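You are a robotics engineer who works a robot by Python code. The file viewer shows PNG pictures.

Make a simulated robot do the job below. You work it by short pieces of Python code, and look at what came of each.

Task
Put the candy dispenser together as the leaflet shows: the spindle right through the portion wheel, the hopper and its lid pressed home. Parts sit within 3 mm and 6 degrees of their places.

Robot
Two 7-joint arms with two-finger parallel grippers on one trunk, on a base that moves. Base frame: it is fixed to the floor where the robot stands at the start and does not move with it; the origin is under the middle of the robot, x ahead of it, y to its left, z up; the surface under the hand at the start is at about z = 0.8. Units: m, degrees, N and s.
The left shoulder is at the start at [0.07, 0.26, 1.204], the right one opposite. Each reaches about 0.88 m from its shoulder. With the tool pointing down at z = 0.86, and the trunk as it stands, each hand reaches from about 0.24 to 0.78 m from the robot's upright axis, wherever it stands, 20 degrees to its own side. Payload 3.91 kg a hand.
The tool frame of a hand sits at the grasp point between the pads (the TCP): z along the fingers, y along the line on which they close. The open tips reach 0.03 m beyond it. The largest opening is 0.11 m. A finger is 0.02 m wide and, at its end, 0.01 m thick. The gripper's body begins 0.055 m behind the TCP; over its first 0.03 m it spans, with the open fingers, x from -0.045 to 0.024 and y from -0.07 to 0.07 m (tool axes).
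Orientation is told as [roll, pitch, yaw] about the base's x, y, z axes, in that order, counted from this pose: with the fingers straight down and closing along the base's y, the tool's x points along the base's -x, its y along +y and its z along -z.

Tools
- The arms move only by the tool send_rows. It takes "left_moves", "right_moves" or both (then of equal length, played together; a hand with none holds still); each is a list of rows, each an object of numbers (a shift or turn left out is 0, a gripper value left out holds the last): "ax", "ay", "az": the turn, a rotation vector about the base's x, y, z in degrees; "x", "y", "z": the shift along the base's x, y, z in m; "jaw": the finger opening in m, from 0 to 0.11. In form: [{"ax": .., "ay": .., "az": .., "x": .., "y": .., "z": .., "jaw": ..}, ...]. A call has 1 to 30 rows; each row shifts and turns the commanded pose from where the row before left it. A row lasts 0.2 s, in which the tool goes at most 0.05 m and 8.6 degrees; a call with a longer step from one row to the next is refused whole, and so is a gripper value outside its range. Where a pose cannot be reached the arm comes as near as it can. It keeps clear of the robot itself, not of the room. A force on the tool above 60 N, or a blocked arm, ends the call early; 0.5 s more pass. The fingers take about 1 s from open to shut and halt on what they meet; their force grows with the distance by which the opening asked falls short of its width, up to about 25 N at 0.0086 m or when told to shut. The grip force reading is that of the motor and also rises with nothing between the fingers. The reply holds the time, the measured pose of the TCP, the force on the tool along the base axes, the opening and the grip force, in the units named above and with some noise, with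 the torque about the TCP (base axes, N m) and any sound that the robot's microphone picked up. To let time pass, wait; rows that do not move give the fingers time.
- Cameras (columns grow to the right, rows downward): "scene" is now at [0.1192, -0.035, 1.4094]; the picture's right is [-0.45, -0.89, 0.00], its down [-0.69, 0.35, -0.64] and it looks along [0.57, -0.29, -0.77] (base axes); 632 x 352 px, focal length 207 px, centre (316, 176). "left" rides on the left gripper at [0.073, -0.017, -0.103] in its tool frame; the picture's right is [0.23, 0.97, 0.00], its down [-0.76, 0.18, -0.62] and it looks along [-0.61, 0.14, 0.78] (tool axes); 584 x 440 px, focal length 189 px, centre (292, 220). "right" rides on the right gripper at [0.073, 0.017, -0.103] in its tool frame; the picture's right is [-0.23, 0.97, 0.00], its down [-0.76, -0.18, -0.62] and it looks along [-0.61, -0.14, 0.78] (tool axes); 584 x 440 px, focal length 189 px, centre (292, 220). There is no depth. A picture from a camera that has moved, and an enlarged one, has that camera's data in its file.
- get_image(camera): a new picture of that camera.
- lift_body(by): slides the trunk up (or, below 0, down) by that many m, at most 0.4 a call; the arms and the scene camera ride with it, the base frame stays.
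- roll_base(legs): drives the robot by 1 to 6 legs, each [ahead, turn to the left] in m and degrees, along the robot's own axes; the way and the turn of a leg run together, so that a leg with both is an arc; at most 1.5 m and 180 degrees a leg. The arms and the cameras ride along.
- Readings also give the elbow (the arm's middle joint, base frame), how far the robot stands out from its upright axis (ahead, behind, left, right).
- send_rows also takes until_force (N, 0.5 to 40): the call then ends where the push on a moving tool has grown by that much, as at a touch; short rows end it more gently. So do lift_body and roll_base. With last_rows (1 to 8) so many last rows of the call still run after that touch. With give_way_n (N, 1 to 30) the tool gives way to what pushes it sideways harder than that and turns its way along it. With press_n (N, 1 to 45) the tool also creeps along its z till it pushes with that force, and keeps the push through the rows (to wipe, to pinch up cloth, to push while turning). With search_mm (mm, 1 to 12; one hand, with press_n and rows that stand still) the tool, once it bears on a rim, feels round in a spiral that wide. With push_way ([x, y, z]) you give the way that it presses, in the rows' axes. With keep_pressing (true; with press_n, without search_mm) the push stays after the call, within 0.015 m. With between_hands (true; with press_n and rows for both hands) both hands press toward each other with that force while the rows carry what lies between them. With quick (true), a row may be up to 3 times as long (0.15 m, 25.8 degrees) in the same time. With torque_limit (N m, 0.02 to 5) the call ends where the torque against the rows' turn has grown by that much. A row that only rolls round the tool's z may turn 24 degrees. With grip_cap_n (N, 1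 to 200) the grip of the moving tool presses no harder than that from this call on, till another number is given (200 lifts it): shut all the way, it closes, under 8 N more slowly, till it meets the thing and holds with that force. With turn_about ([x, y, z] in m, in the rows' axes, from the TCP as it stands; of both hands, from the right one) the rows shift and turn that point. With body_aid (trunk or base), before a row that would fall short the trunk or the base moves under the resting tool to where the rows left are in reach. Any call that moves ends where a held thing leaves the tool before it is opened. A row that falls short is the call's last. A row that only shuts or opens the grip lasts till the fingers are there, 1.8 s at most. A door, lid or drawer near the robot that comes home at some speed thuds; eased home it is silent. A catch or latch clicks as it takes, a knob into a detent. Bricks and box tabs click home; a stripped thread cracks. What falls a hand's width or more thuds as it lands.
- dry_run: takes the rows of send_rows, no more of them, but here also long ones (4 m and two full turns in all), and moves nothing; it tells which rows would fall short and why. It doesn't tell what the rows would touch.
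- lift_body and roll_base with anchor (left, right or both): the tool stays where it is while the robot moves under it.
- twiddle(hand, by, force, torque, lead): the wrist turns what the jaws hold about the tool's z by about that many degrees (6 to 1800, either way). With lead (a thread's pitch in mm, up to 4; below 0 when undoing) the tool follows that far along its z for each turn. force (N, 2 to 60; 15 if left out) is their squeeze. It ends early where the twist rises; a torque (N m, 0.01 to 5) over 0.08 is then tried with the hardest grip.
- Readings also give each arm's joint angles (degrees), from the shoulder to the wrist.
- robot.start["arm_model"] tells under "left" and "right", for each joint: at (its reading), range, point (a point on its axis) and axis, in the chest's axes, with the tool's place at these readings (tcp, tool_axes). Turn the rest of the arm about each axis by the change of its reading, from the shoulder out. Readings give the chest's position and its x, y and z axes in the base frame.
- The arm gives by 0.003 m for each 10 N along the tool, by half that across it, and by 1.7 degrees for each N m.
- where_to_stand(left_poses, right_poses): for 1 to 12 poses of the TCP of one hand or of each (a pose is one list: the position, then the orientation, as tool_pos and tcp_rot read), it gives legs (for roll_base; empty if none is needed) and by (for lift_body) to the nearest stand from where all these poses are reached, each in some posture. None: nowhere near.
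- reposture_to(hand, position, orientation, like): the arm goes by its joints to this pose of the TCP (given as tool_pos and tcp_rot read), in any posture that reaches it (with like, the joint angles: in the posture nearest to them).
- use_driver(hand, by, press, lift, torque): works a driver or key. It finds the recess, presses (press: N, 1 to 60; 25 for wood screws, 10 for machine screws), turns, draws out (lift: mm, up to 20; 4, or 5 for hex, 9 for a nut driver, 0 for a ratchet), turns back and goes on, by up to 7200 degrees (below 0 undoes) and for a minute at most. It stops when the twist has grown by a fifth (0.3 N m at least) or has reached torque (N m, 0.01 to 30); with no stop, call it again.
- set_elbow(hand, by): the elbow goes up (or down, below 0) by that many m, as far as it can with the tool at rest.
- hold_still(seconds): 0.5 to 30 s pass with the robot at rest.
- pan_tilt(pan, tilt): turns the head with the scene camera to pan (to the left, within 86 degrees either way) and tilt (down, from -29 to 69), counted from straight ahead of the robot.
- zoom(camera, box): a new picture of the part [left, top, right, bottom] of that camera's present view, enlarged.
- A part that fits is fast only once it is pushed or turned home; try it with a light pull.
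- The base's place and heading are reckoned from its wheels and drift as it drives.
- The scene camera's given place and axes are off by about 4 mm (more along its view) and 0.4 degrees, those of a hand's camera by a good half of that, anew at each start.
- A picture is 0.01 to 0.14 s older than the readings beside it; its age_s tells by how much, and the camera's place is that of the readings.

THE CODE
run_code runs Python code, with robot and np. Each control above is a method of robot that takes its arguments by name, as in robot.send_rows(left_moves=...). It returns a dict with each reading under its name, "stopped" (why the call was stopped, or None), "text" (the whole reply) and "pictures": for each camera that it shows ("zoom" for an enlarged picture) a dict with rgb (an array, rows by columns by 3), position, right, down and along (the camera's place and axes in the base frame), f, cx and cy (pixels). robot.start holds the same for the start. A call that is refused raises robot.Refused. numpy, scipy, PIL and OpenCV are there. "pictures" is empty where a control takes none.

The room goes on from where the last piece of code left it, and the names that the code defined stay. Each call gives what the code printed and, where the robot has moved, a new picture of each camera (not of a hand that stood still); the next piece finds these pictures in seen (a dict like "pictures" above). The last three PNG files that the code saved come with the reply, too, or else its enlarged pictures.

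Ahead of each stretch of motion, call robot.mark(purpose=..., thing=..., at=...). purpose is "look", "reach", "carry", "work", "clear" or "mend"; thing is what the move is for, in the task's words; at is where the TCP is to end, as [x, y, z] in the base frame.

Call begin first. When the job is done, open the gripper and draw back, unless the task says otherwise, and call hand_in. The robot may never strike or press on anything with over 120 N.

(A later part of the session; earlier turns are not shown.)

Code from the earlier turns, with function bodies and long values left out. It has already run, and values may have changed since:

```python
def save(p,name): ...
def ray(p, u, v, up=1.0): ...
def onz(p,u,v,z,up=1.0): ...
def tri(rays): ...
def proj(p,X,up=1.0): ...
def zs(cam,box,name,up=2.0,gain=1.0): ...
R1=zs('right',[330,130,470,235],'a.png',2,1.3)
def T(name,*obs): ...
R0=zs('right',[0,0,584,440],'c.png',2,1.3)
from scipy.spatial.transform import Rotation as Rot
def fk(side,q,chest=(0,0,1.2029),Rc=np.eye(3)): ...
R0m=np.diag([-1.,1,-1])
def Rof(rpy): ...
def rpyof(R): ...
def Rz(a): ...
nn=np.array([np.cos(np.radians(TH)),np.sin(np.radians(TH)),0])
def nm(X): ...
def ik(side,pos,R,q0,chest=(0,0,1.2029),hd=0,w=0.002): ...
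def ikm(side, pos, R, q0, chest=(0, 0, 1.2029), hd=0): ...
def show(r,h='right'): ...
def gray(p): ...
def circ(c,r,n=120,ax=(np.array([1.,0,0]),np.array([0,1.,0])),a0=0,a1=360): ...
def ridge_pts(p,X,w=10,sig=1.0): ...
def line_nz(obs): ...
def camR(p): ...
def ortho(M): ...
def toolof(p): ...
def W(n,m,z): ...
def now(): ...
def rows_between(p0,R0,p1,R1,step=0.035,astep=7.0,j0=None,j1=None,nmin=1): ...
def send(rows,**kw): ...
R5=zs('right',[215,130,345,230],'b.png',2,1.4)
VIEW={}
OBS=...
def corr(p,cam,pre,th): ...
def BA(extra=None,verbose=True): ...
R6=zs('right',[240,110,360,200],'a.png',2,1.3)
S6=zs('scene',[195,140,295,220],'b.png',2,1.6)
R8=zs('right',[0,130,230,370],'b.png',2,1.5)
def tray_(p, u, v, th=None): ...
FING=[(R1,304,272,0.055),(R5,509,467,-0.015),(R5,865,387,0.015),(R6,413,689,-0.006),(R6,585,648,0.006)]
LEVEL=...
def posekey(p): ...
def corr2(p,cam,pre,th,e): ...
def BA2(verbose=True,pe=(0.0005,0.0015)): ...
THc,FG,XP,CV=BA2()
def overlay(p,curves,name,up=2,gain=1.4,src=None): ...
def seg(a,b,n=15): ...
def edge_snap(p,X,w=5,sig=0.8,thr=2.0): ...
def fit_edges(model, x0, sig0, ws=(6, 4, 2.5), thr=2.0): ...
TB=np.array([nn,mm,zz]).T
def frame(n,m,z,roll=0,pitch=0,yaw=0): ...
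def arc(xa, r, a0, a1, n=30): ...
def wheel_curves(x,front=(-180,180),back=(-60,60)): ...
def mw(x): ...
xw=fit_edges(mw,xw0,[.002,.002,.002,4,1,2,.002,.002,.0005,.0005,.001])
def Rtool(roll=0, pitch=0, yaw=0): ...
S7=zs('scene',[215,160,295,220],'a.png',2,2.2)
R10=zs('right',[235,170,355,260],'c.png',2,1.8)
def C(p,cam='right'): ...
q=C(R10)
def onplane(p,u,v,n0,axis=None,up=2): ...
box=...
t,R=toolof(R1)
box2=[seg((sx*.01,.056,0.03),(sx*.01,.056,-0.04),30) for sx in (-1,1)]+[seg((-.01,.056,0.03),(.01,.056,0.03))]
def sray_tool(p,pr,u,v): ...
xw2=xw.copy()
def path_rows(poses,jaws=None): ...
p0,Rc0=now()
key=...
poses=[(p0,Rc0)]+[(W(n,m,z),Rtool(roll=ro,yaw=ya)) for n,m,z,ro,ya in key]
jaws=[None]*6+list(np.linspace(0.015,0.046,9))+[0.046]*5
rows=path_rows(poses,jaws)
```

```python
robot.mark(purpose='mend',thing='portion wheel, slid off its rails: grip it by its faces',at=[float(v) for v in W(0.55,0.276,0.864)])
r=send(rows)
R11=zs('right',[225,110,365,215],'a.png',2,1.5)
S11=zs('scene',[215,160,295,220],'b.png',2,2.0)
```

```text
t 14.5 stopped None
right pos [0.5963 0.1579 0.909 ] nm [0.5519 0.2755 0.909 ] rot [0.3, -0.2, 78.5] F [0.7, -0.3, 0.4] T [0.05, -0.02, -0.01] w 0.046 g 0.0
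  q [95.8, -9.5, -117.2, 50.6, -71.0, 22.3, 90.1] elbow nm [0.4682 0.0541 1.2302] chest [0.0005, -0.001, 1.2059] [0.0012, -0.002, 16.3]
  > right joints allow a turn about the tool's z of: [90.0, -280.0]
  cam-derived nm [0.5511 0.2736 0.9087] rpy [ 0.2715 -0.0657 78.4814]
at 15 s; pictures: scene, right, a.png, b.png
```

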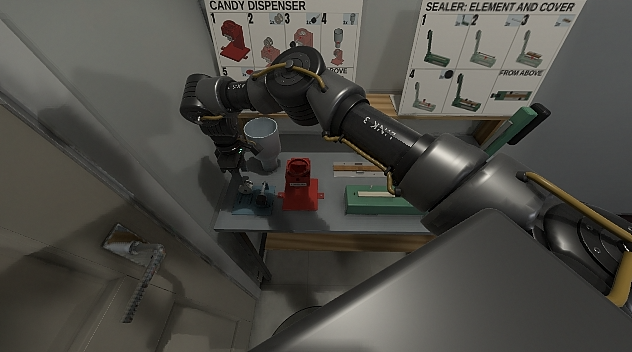

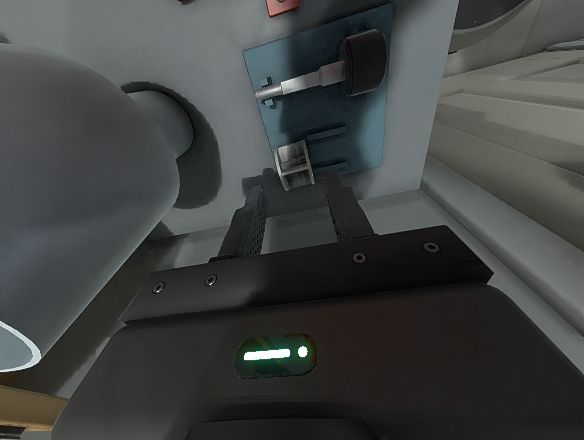

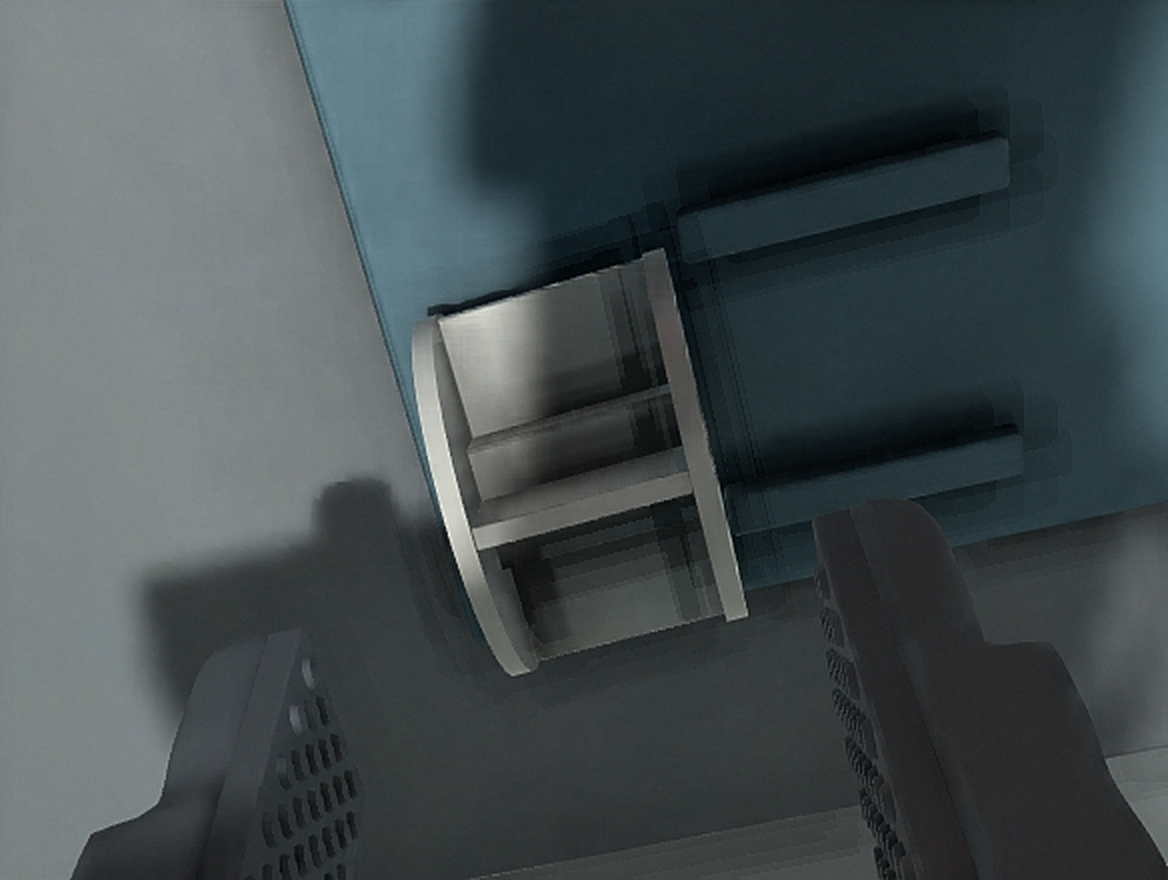

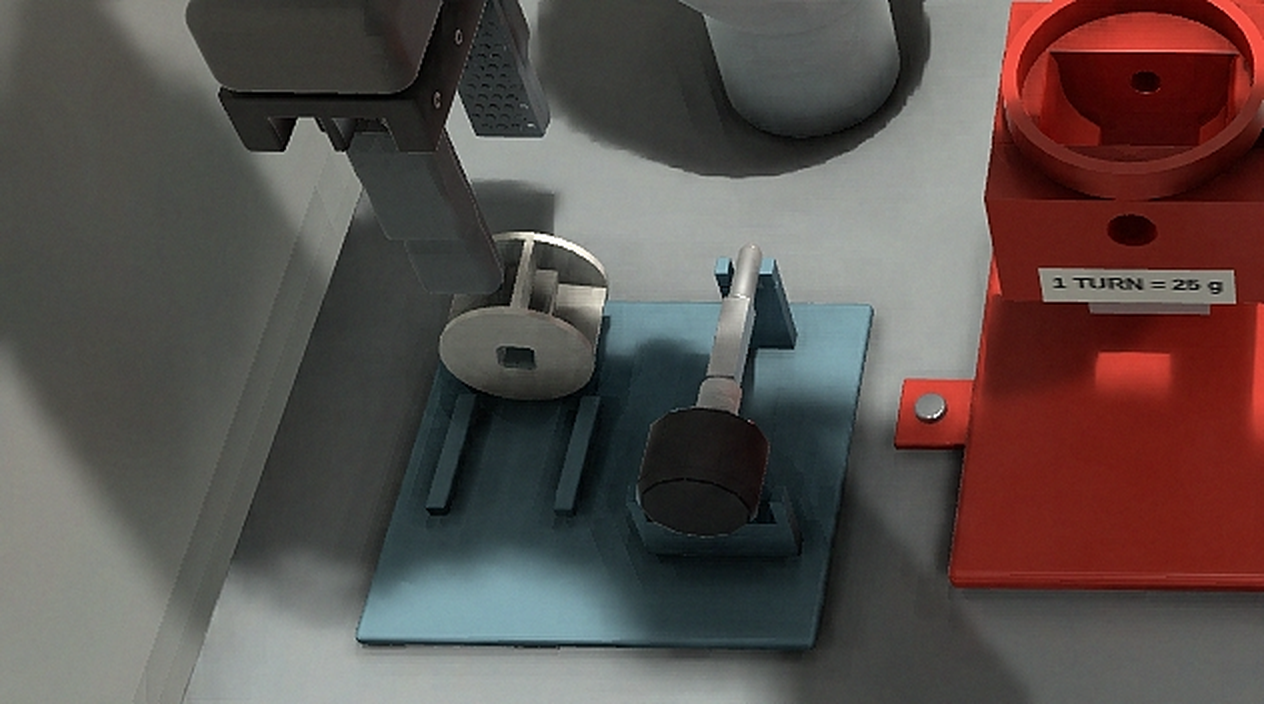

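```python
R12=zs('right',[236,0,404,126],'a.png',2,1.7)
R13=zs('right',[170,0,450,210],'b.png',2,1.5)
```

```text
at 15 s; pictures: a.png, b.png
```

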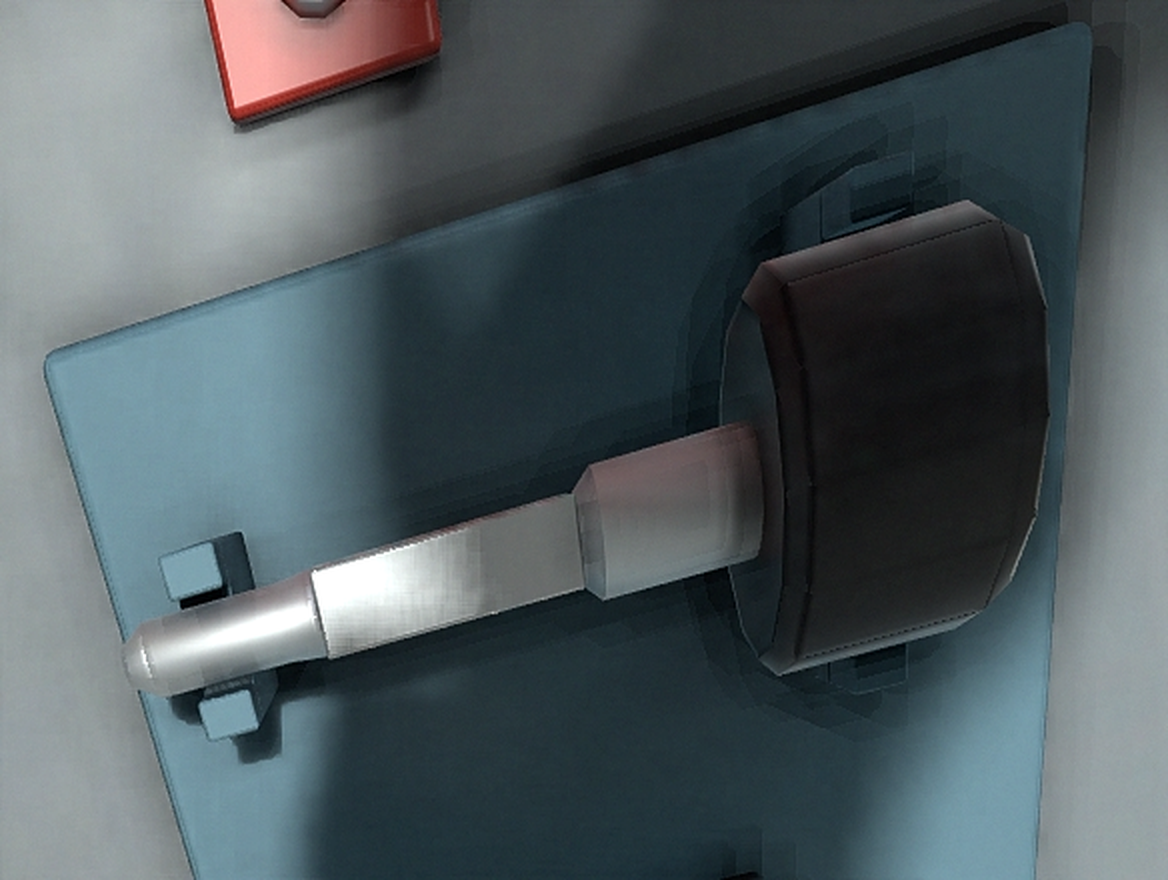

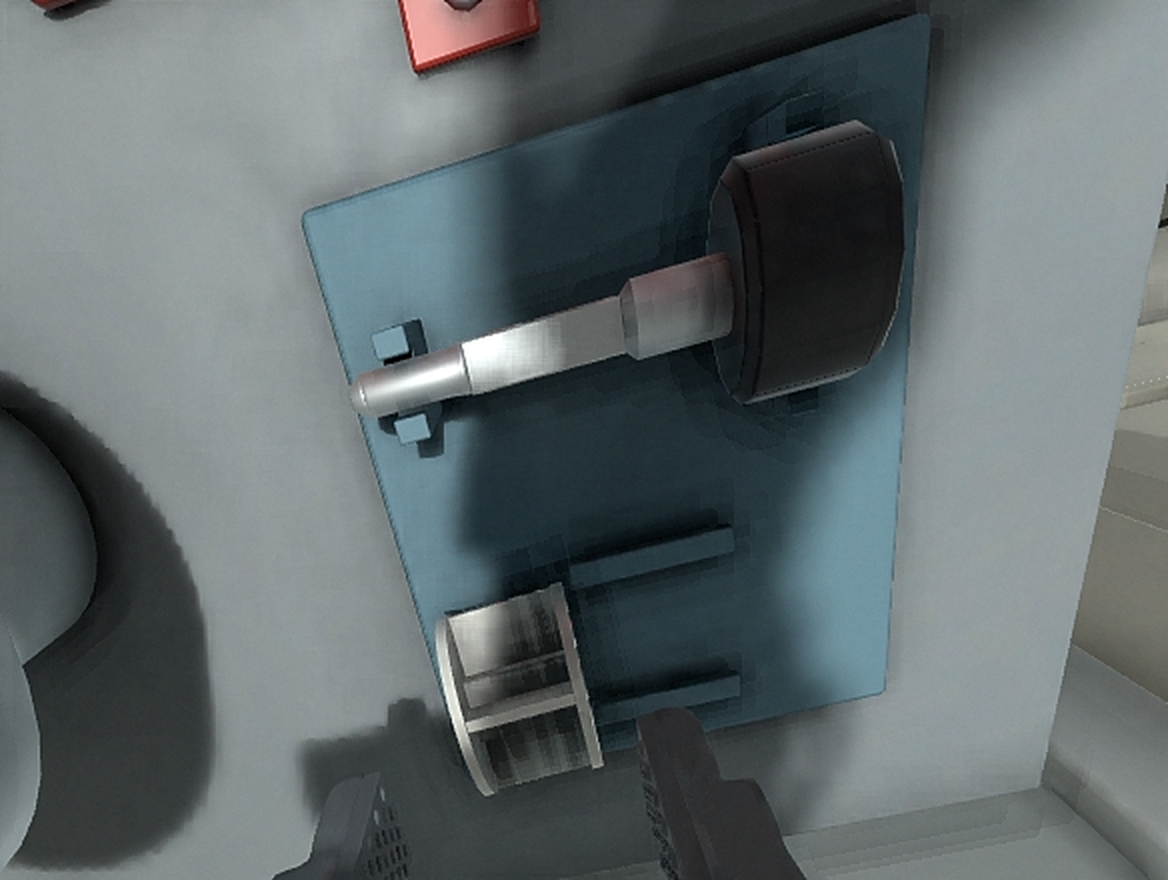

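```python
for k in ('R11','R12','R13'): VIEW[k]=(globals()[k],'right',False)
VIEW['S11']=(S11,'scene',False)
del OBS['topBL']['R8']
OBS['trayFR'].update(R13=(928,15),S11=(814,645)); OBS['trayFL'].update(R13=(885,692),S11=(357,640))
OBS['trayBR']=dict(P1=(893,98),P3=(578,551),W1=(1030,100),W2=(104,606),R13=(303,214),S11=(874,305),S3=(611,358),L3=(515,385),R7=(626,741))
LEVEL[-1].append('trayBR')
OBS['sqBR'].update(R12=(313,571)); OBS['sqBL'].update(R12=(329,658)); OBS['sqFR'].update(R12=(573,493)); OBS['sqFL'].update(R12=(584,589))
OBS['screwL'].update(S11=(930,408)); OBS['fhole'].update(S11=(1132,230)); OBS['bhole'].update(S11=(1145,82))
OBS['tpostR']=dict(R12=(191,571),R4=(384,841),R7=(668,791),W1=(839,80),W2=(224,664))
OBS['tpostL']=dict(R12=(229,714),R4=(469,824),R7=(746,775),W1=(767,95),W2=(292,695))
FING+=[(R11,301,630,-0.023),(R11,813,517,0.023)]
THc,FG,XP,CV=BA2()
xw2=xw.copy(); xw2[:4]=[0.551,0.277,0.8225,6]
def mw2(x):
    xx=np.r_[x,xw[6:]]; n,m,z,roll,pitch,yaw,Rw,Wd,tf,tv,rv=xx
    c,R=frame(n,m,z,0,pitch,yaw); c2,R2=frame(n,m,z,roll,pitch,yaw); h=Wd/2
    out=[(CV['S11'],X) for X in wheel_curves(xx,back=(-60,10))[:6]]
    L=[arc(s,Rw,-80,35) for s in (-h,-h+tf,h,h-tf)]
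    V=[seg((-h+tf+.002,s*tv/2,rv),(h-tf-.002,s*tv/2,rv)) for s in (-1,1)]+[seg((-h+tf+.002,rv,tv/2),(h-tf-.002,rv,tv/2)),seg((-h+tf+.002,-rv,-tv/2),(h-tf-.002,-rv,-tv/2))]
    return out+[(CV['R11'],c+X@R.T) for X in L]+[(CV['R11'],c2+X@R2.T) for X in V]
x6=fit_edges(mw2,xw2[:6],[.002,.002,.001,4,1,2],ws=(8,5,3)); print(x6)
overlay(CV['R11'],[X for p,X in mw2(x6) if p is CV['R11']],'a.png',gain=1.6); overlay(CV['S11'],[X for p,X in mw2(x6) if p is CV['S11']],'b.png',gain=2)
```

```text
rms 0.5631672837034281 finger [0.0096 0.0009 0.0291]
scene [-1.4 -1.7 -0.8] [-0.15  0.22  0.06]
left [ 1.2 -1.8  0.2] [0.   0.08 0.06]
right [-1.3  0.7  0.3] [ 0.17 -0.13 -0.  ]
base [ 0.5 -0.4 -0.5] [-0.01  0.    0.14]
['P1', 'P2', 'W1', 'H1', 'H3', 'S0'] [-0.1 -0.   0.1] [-0.01  0.01  0.03]
['S6'] [-0.   0.  -0.1] [ 0.01  0.01 -0.02]
['S4'] [ 0.1  0.  -0. ] [ 0. -0.  0.]
['S11'] [ 0.  0. -0.] [-0.   -0.   -0.01]
['S3'] [0.  0.  0.1] [-0.    0.   -0.02]
['R1', 'W3', 'R2'] [ 0.2 -0.  -0. ] [-0.03 -0.02 -0.05]
['R3'] [-0.1  0.1  0.1] [ 0.05  0.01 -0.04]
['L3', 'L4'] [-0.1  0.1  0. ] [0.03 0.02 0.02]
['P3', 'W2', 'H2', 'L2'] [-0.  -0.  -0.1] [-0.01 -0.01 -0.02]
['R4', 'R5'] [-0.5 -0.6 -0.1] [0.01 0.09 0.05]
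['R6', 'R7', 'R8'] [-0.1 -0.2  0.6] [-0.07  0.03  0.03]
['R11', 'R12', 'R13'] [ 0.7  0.7 -0.3] [ 0.03 -0.06 -0.01]
topFL [0.5007 0.121  0.9462] ['H1:2', 'H2:1', 'R3:2', 'S3:1', 'R5:1', 'S4:2', 'R8:0']
topFR [0.5007 0.0495 0.9462] ['H1:1', 'H2:1', 'R3:1', 'S3:1', 'R5:2']
topBL [0.568  0.1212 0.9463] ['H1:1', 'H2:2', 'R3:1', 'S3:0', 'S4:2', 'R5:2']
topBR [0.5682 0.0495 0.9463] ['H1:1', 'H2:1', 'R3:1', 'S4:1']
pkBL [0.5506 0.1099 0.9462] ['H1:2', 'H2:3', 'R3:1', 'S3:2', 'S4:2']
pkBR [0.5505 0.0609 0.9463] ['H1:2', 'H2:3', 'R3:0', 'S3:1', 'S4:1']
seamFL [0.5185 0.1211 0.9463] ['H1:1', 'H2:1', 'R3:2', 'R5:2', 'S4:1', 'R8:1']
seamFR [0.5186 0.0496 0.9463] ['H1:1', 'H2:1', 'R3:1', 'R5:1']
seamBL [0.5508 0.1209 0.9461] ['H2:1', 'R5:1', 'R8:1']
seamBR [0.5504 0.0496 0.9463] ['H1:1', 'H2:1', 'R3:1', 'S4:1']
fhole [0.5004 0.0853 0.9349] ['H1:1', 'H2:1', 'R3:1', 'S3:1', 'R5:0', 'S6:1', 'S11:0']
bhole [0.5503 0.0853 0.9349] ['H1:1', 'H2:1', 'R3:1', 'S3:1', 'S4:1', 'S11:0']
botFL [0.5007 0.1211 0.9043] ['H1:2', 'H2:0', 'R3:3', 'R5:1', 'S3:3', 'R8:1']
botFR [0.5007 0.0495 0.9044] ['H1:0', 'H2:1', 'R3:3', 'S3:0', 'R5:1']
screwL [0.5342 0.1571 0.8046] ['P2:1', 'H2:0', 'R3:1', 'S3:1', 'R5:1', 'R4:1', 'L3:1', 'S6:1', 'R7:2', 'S11:1']
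screwR [0.5344 0.0127 0.8047] ['P2:2', 'H2:1', 'R1:0', 'R3:0', 'S3:1', 'R5:2', 'L3:0', 'R8:1']
whole [0.4992 0.2759 0.8256] ['W1:0', 'W2:1', 'W3:2', 'S3:1', 'R4:1', 'R6:0', 'S6:1']
vaneB [0.5264 0.2742 0.8473] ['W1:1', 'W2:3', 'W3:1', 'R4:2', 'S3:2', 'R6:1']
sqFL [0.5185 0.2141 0.8426] ['W1:2', 'W2:0', 'W3:0', 'R4:1', 'R3:1', 'R5:1', 'R7:2', 'R12:4']
sqFR [0.5185 0.2064 0.8423] ['W1:3', 'W2:3', 'W3:1', 'R4:5', 'R3:2', 'R5:1', 'R7:0', 'R12:2']
sqBL [0.5462 0.2141 0.8429] ['W1:2', 'W2:1', 'R4:1', 'R5:1', 'R3:1', 'R7:1', 'R12:1']
sqBR [0.5458 0.2066 0.843 ] ['W1:0', 'W2:2', 'R4:2', 'R5:0', 'R7:0', 'R12:1']
trayFL [0.4545 0.3096 0.8018] ['P1:2', 'P3:1', 'R1:1', 'W2:0', 'S3:1', 'L3:1', 'S6:1', 'R13:1', 'S11:1']
trayBL [0.574  0.3101 0.8019] ['P1:2', 'P3:2', 'R1:2', 'W3:3', 'R4:0', 'S3:0', 'L3:1', 'R6:1']
trayFR [0.4549 0.1807 0.8017] ['P1:2', 'P3:2', 'R1:4', 'R4:3', 'S3:2', 'R3:1', 'L3:1', 'S6:2', 'R7:2', 'R13:1', 'S11:1']
postR [0.4867 0.1905 0.8312] ['W1:2', 'W2:1', 'W3:3', 'R4:3']
trayBR [0.5736 0.1805 0.8019] ['P1:2', 'P3:2', 'W1:1', 'W2:3', 'R13:1', 'S11:2', 'S3:3', 'L3:1', 'R7:2']
tpostR [0.5584 0.2037 0.8416] ['R12:0', 'R4:0', 'R7:1', 'W1:1', 'W2:1']
tpostL [0.5584 0.2168 0.8416] ['R12:1', 'R4:1', 'R7:0', 'W1:1', 'W2:0']
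n 365 median px 0.21274502529527042
[ 0.5504  0.2777  0.8256 11.255   0.0093  2.9575]
at 15 s; pictures: a.png, b.png
```

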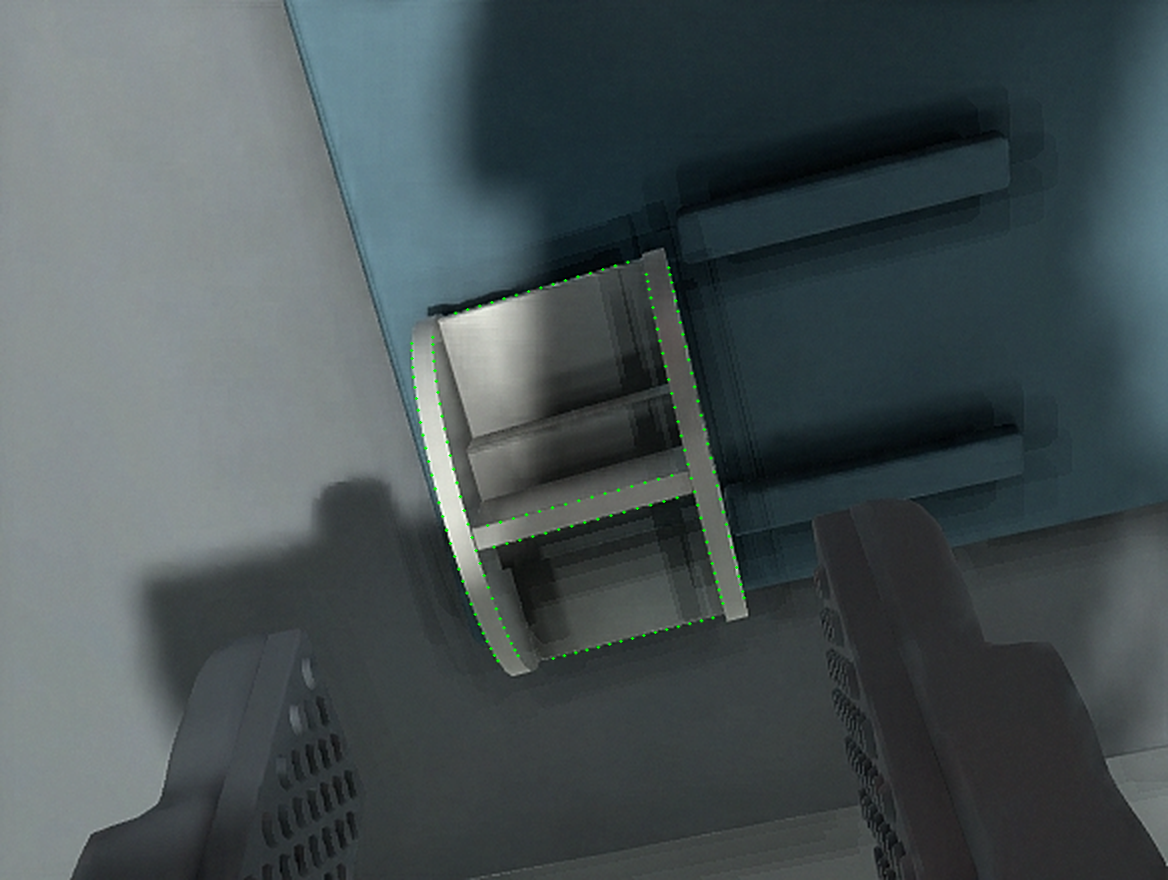

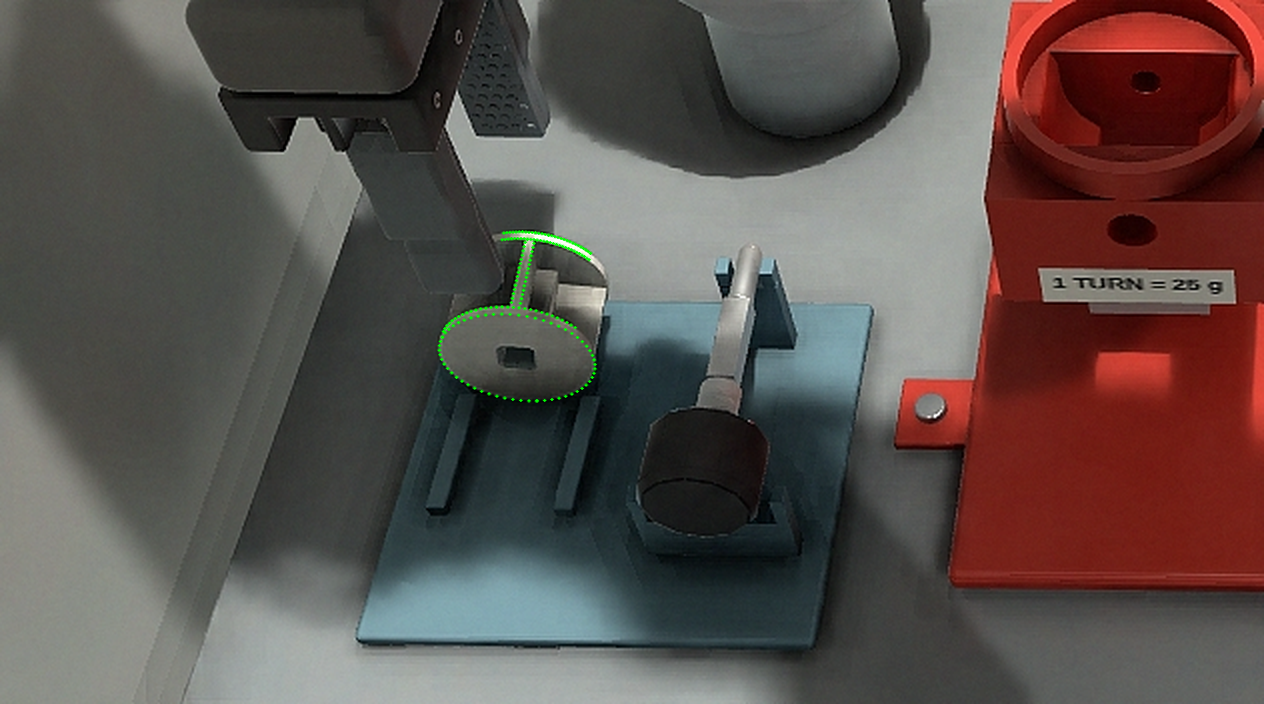

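```python
def Rt2(roll,yaw_obj,yaw_tool,pitch=0):
    return TB@Rot.from_euler('xyz',[roll,pitch,yaw_obj],degrees=True).as_matrix()@Rz(yaw_tool)@R0m
p0,Rc0=now(); p0=p0+W(0.0007,0.0007,-0.0003)
cw,Rw_=frame(*x6[:3],x6[3],0,x6[5]); pg=cw+Rw_@np.array([0,0,0.042]); Rg=Rt2(x6[3],x6[5],90); print(nm(pg))
pm_=cw+Rw_@np.array([0,0,0.062])
rows=rows_between(p0,Rc0,pm_,Rg,step=0.013,astep=6)+rows_between(pm_,Rg,pg,Rg,step=0.01)
r=send(rows,until_force=4)
R14=zs('right',[225,130,365,235],'a.png',2,1.6)
S14=zs('scene',[215,160,295,220],'b.png',2,2.0)
```

```text
[0.5509 0.2696 0.8668]
t 16.6 stopped None
right pos [0.5929 0.154  0.8677] nm [0.5494 0.271  0.8677] rot [-0.2, -11.1, 81.6] F [-0.4, 0.4, -0.4] T [-0.03, 0.01, -0.03] w 0.046 g 0.1
  q [90.7, 1.8, -110.9, 65.9, -59.7, 8.6, 91.9] elbow nm [ 0.5116 -0.0048  1.2007] chest [0.0013, 0.0004, 1.2058] [0.0012, -0.002, 16.3]
  > right joints allow a turn about the tool's z of: [100.0, -290.0]
  cam-derived nm [0.5496 0.2705 0.8665] rpy [ -0.1372 -11.0839  81.4479]
at 17 s; pictures: scene, right, a.png, b.png
```

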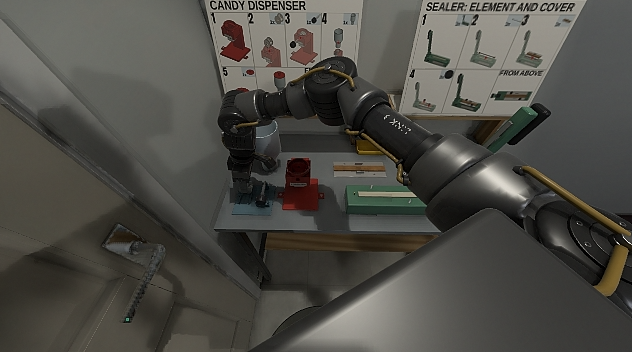

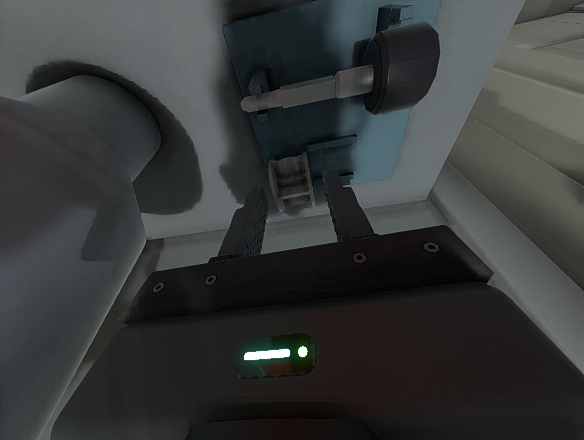

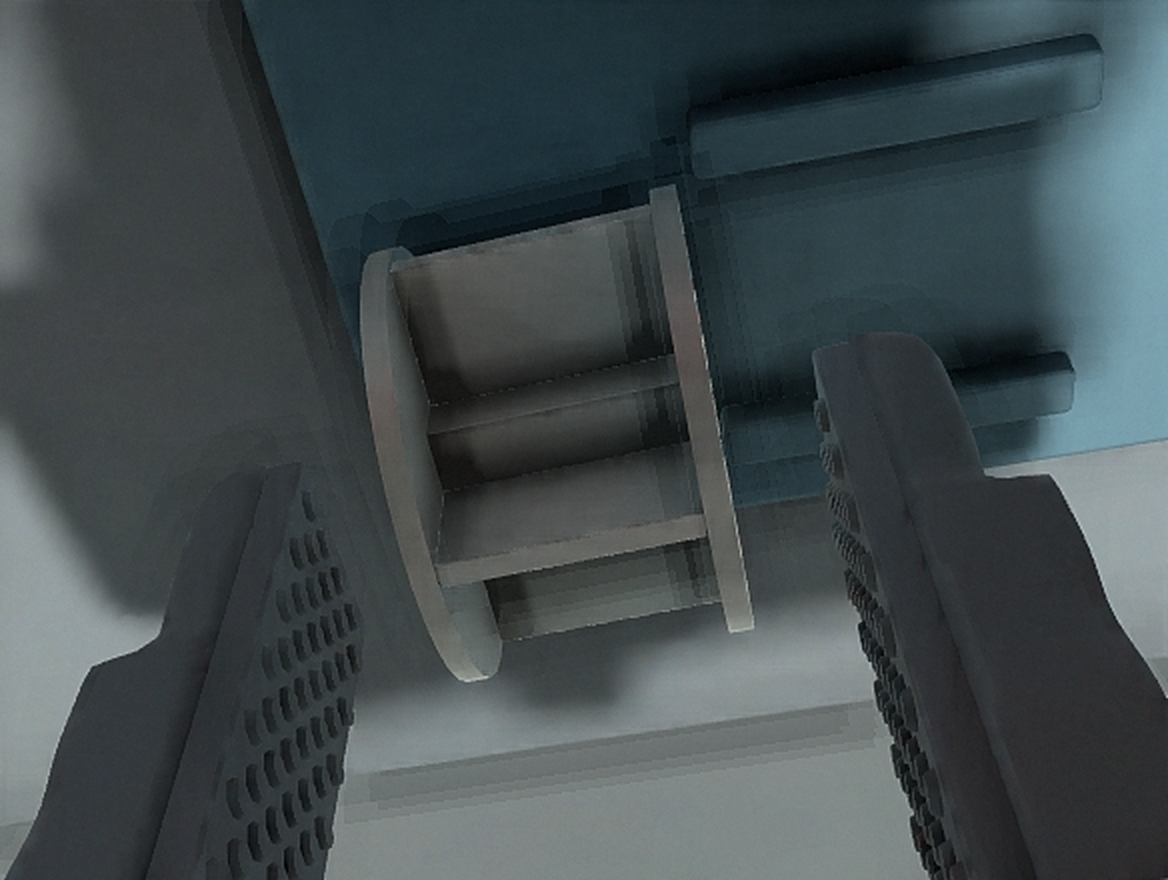

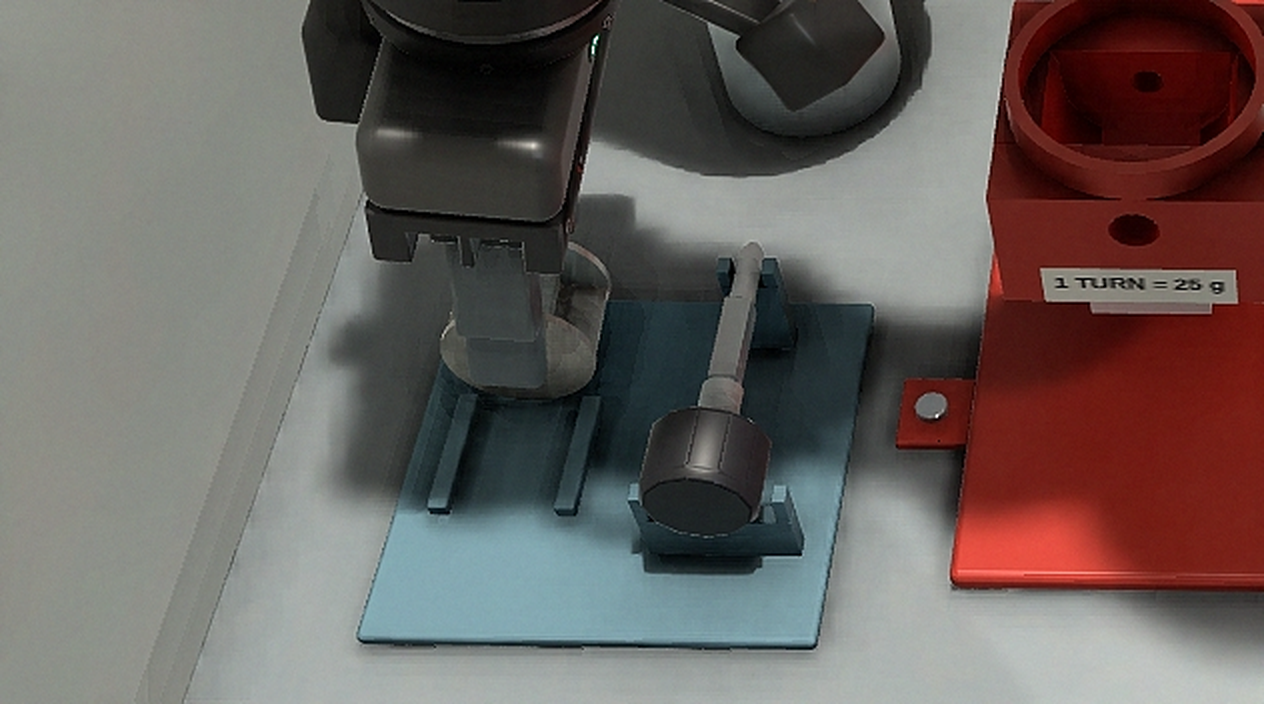

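```python
R15=zs('right',[230,0,450,165],'c.png',2,1.9)
robot.mark(purpose='reach',thing='portion wheel',at=[float(v) for v in pg])
r=send([dict(jaw=0.036),dict(jaw=0.0)],grip_cap_n=14)
R16=zs('right',[225,130,365,235],'a.png',2,1.6)
```

```text
t 18.1 stopped None
right pos [0.5947 0.1527 0.8694] nm [0.5514 0.2701 0.8694] rot [-0.1, -11.2, 81.6] F [0.1, 0.2, -0.1] T [0.0, -0.01, 0.01] w 0.0302 g 13.3
  q [90.7, 1.8, -110.9, 65.7, -59.8, 8.8, 91.8] elbow nm [ 0.5116 -0.0048  1.2007] chest [0.0012, 0.0001, 1.2058] [0.0012, -0.002, 16.3]
  > right joints allow a turn about the tool's z of: [100.0, -290.0]
  cam-derived nm [0.5495 0.2702 0.8675] rpy [ -0.1223 -11.1711  81.5876]
at 18 s; pictures: scene, right, c.png, a.png
```

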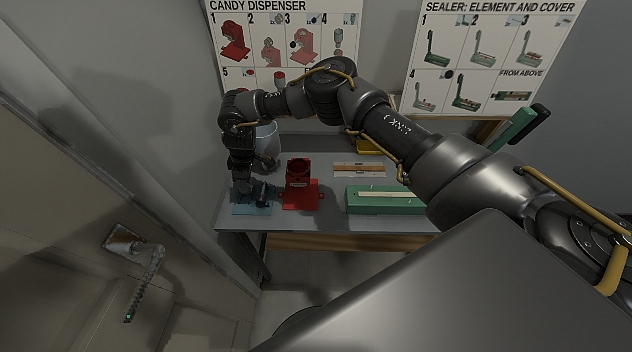

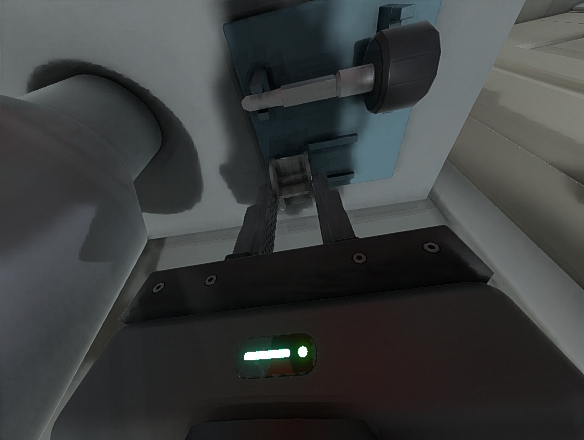

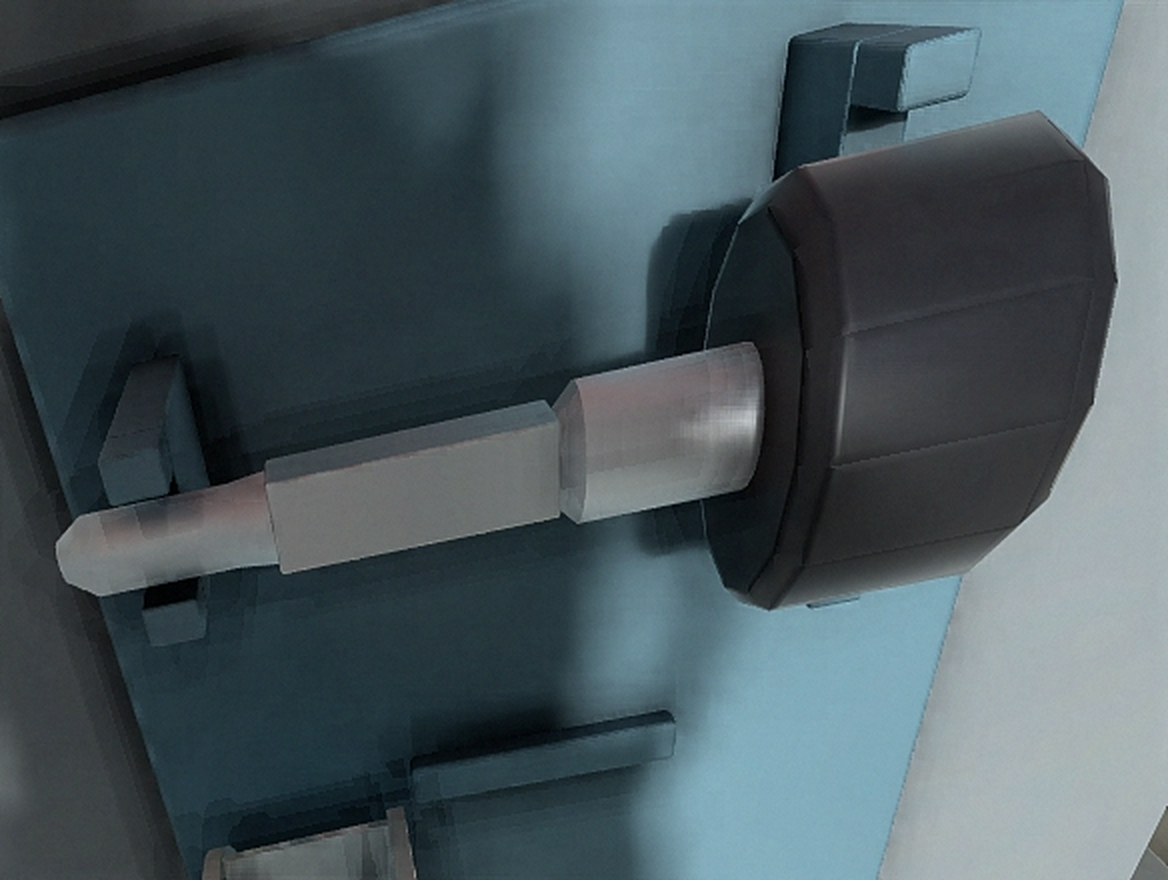

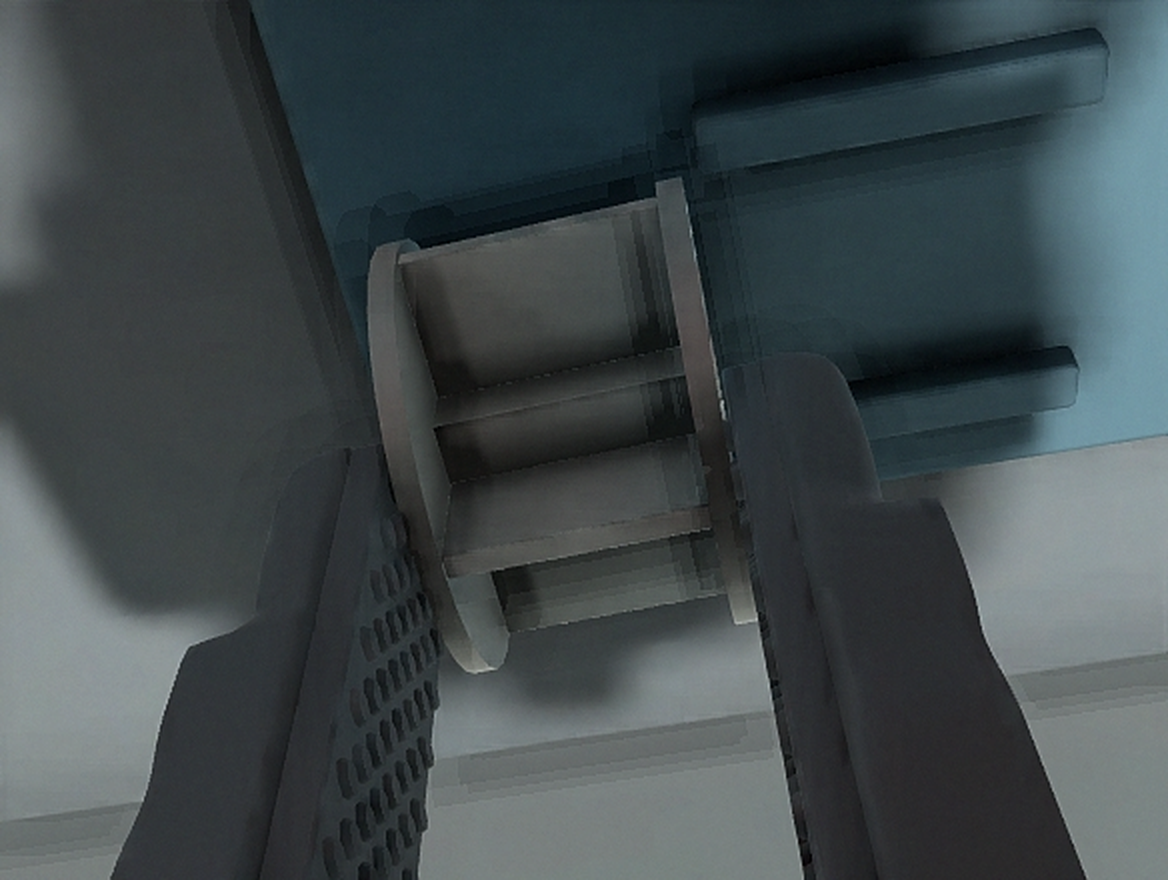

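```python
from scipy.interpolate import CubicSpline
from scipy.spatial.transform import Slerp
def spline_poses(keys,step=0.035,astep=7.5,ease=True):
    P=np.array([k[0] for k in keys]); Rs=Rot.from_matrix([k[1] for k in keys])
    dl=np.linalg.norm(np.diff(P,axis=0),axis=1); s=np.r_[0,np.cumsum(dl)]
    cs=CubicSpline(s,P,bc_type='natural'); sl=Slerp(s,Rs)
    u=np.linspace(0,s[-1],400); Pp=cs(u); Rr=sl(u)
    cost=np.maximum(np.linalg.norm(np.diff(Pp,axis=0),axis=1)/step,np.degrees((Rr[1:]*Rr[:-1].inv()).magnitude())/astep)
    c=np.r_[0,np.cumsum(cost)]; n=int(np.ceil(c[-1]+(1.0 if ease else 0)))
    w=np.ones(n)
    if ease and n>2: w[0]=w[-1]=0.5
    tq=np.r_[0,np.cumsum(w)]/w.sum()*c[-1]; uq=np.clip(np.interp(tq,c,u),0,s[-1])
    return [(cs(x),sl(x).as_matrix()) for x in uq]
p0,Rc0=now()
HC=(0.5346,0.0853)
R90=Rt2(0,0,90)
keys=[(p0,Rc0),(W(0.548,0.262,0.91),Rt2(10,2.5,90)),(W(0.542,0.225,0.99),Rt2(5,1,90)),(W(0.536,0.15,1.04),R90),(W(0.5346,0.0853,1.03),R90)]
poses=spline_poses(keys); print(np.array([nm(p) for p,R in poses]))
robot.mark(purpose='carry',thing='portion wheel',at=[float(v) for v in W(0.5346,0.0853,0.978)])
r=send(path_rows(poses))
R17=zs('right',[215,105,375,225],'a.png',2,1.5)
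S17=zs('scene',[255,125,335,195],'b.png',2,1.8)
```

```text
[[0.5495 0.2702 0.8675]
 [0.549  0.2675 0.8834]
 [0.5478 0.2607 0.915 ]
 [0.5458 0.2505 0.9456]
 [0.5435 0.2359 0.9743]
 [0.541  0.2166 1.    ]
 [0.5387 0.1928 1.0216]
 [0.5367 0.1644 1.0366]
 [0.5354 0.1325 1.0404]
 [0.5348 0.1008 1.0344]
 [0.5346 0.0853 1.03  ]]
t 20.6 stopped None
right pos [ 0.5425 -0.0249  1.0312] nm [0.5363 0.0856 1.0312] rot [-0.3, 0.1, 78.2] F [-0.2, 0.4, 1.0] T [-0.01, 0.0, -0.02] w 0.0302 g 12.6
  q [117.9, 22.0, -116.1, 105.9, -68.7, 20.6, 109.8] elbow nm [ 0.5237 -0.1501  1.3628] chest [0.0005, 0.0007, 1.2041] [0.0012, -0.002, 16.3]
  > right joints allow a turn about the tool's z of: [60.0, -290.0]
  cam-derived nm [0.5355 0.0857 1.0304] rpy [-0.237   0.063  78.0867]
at 21 s; pictures: scene, right, a.png, b.png
```

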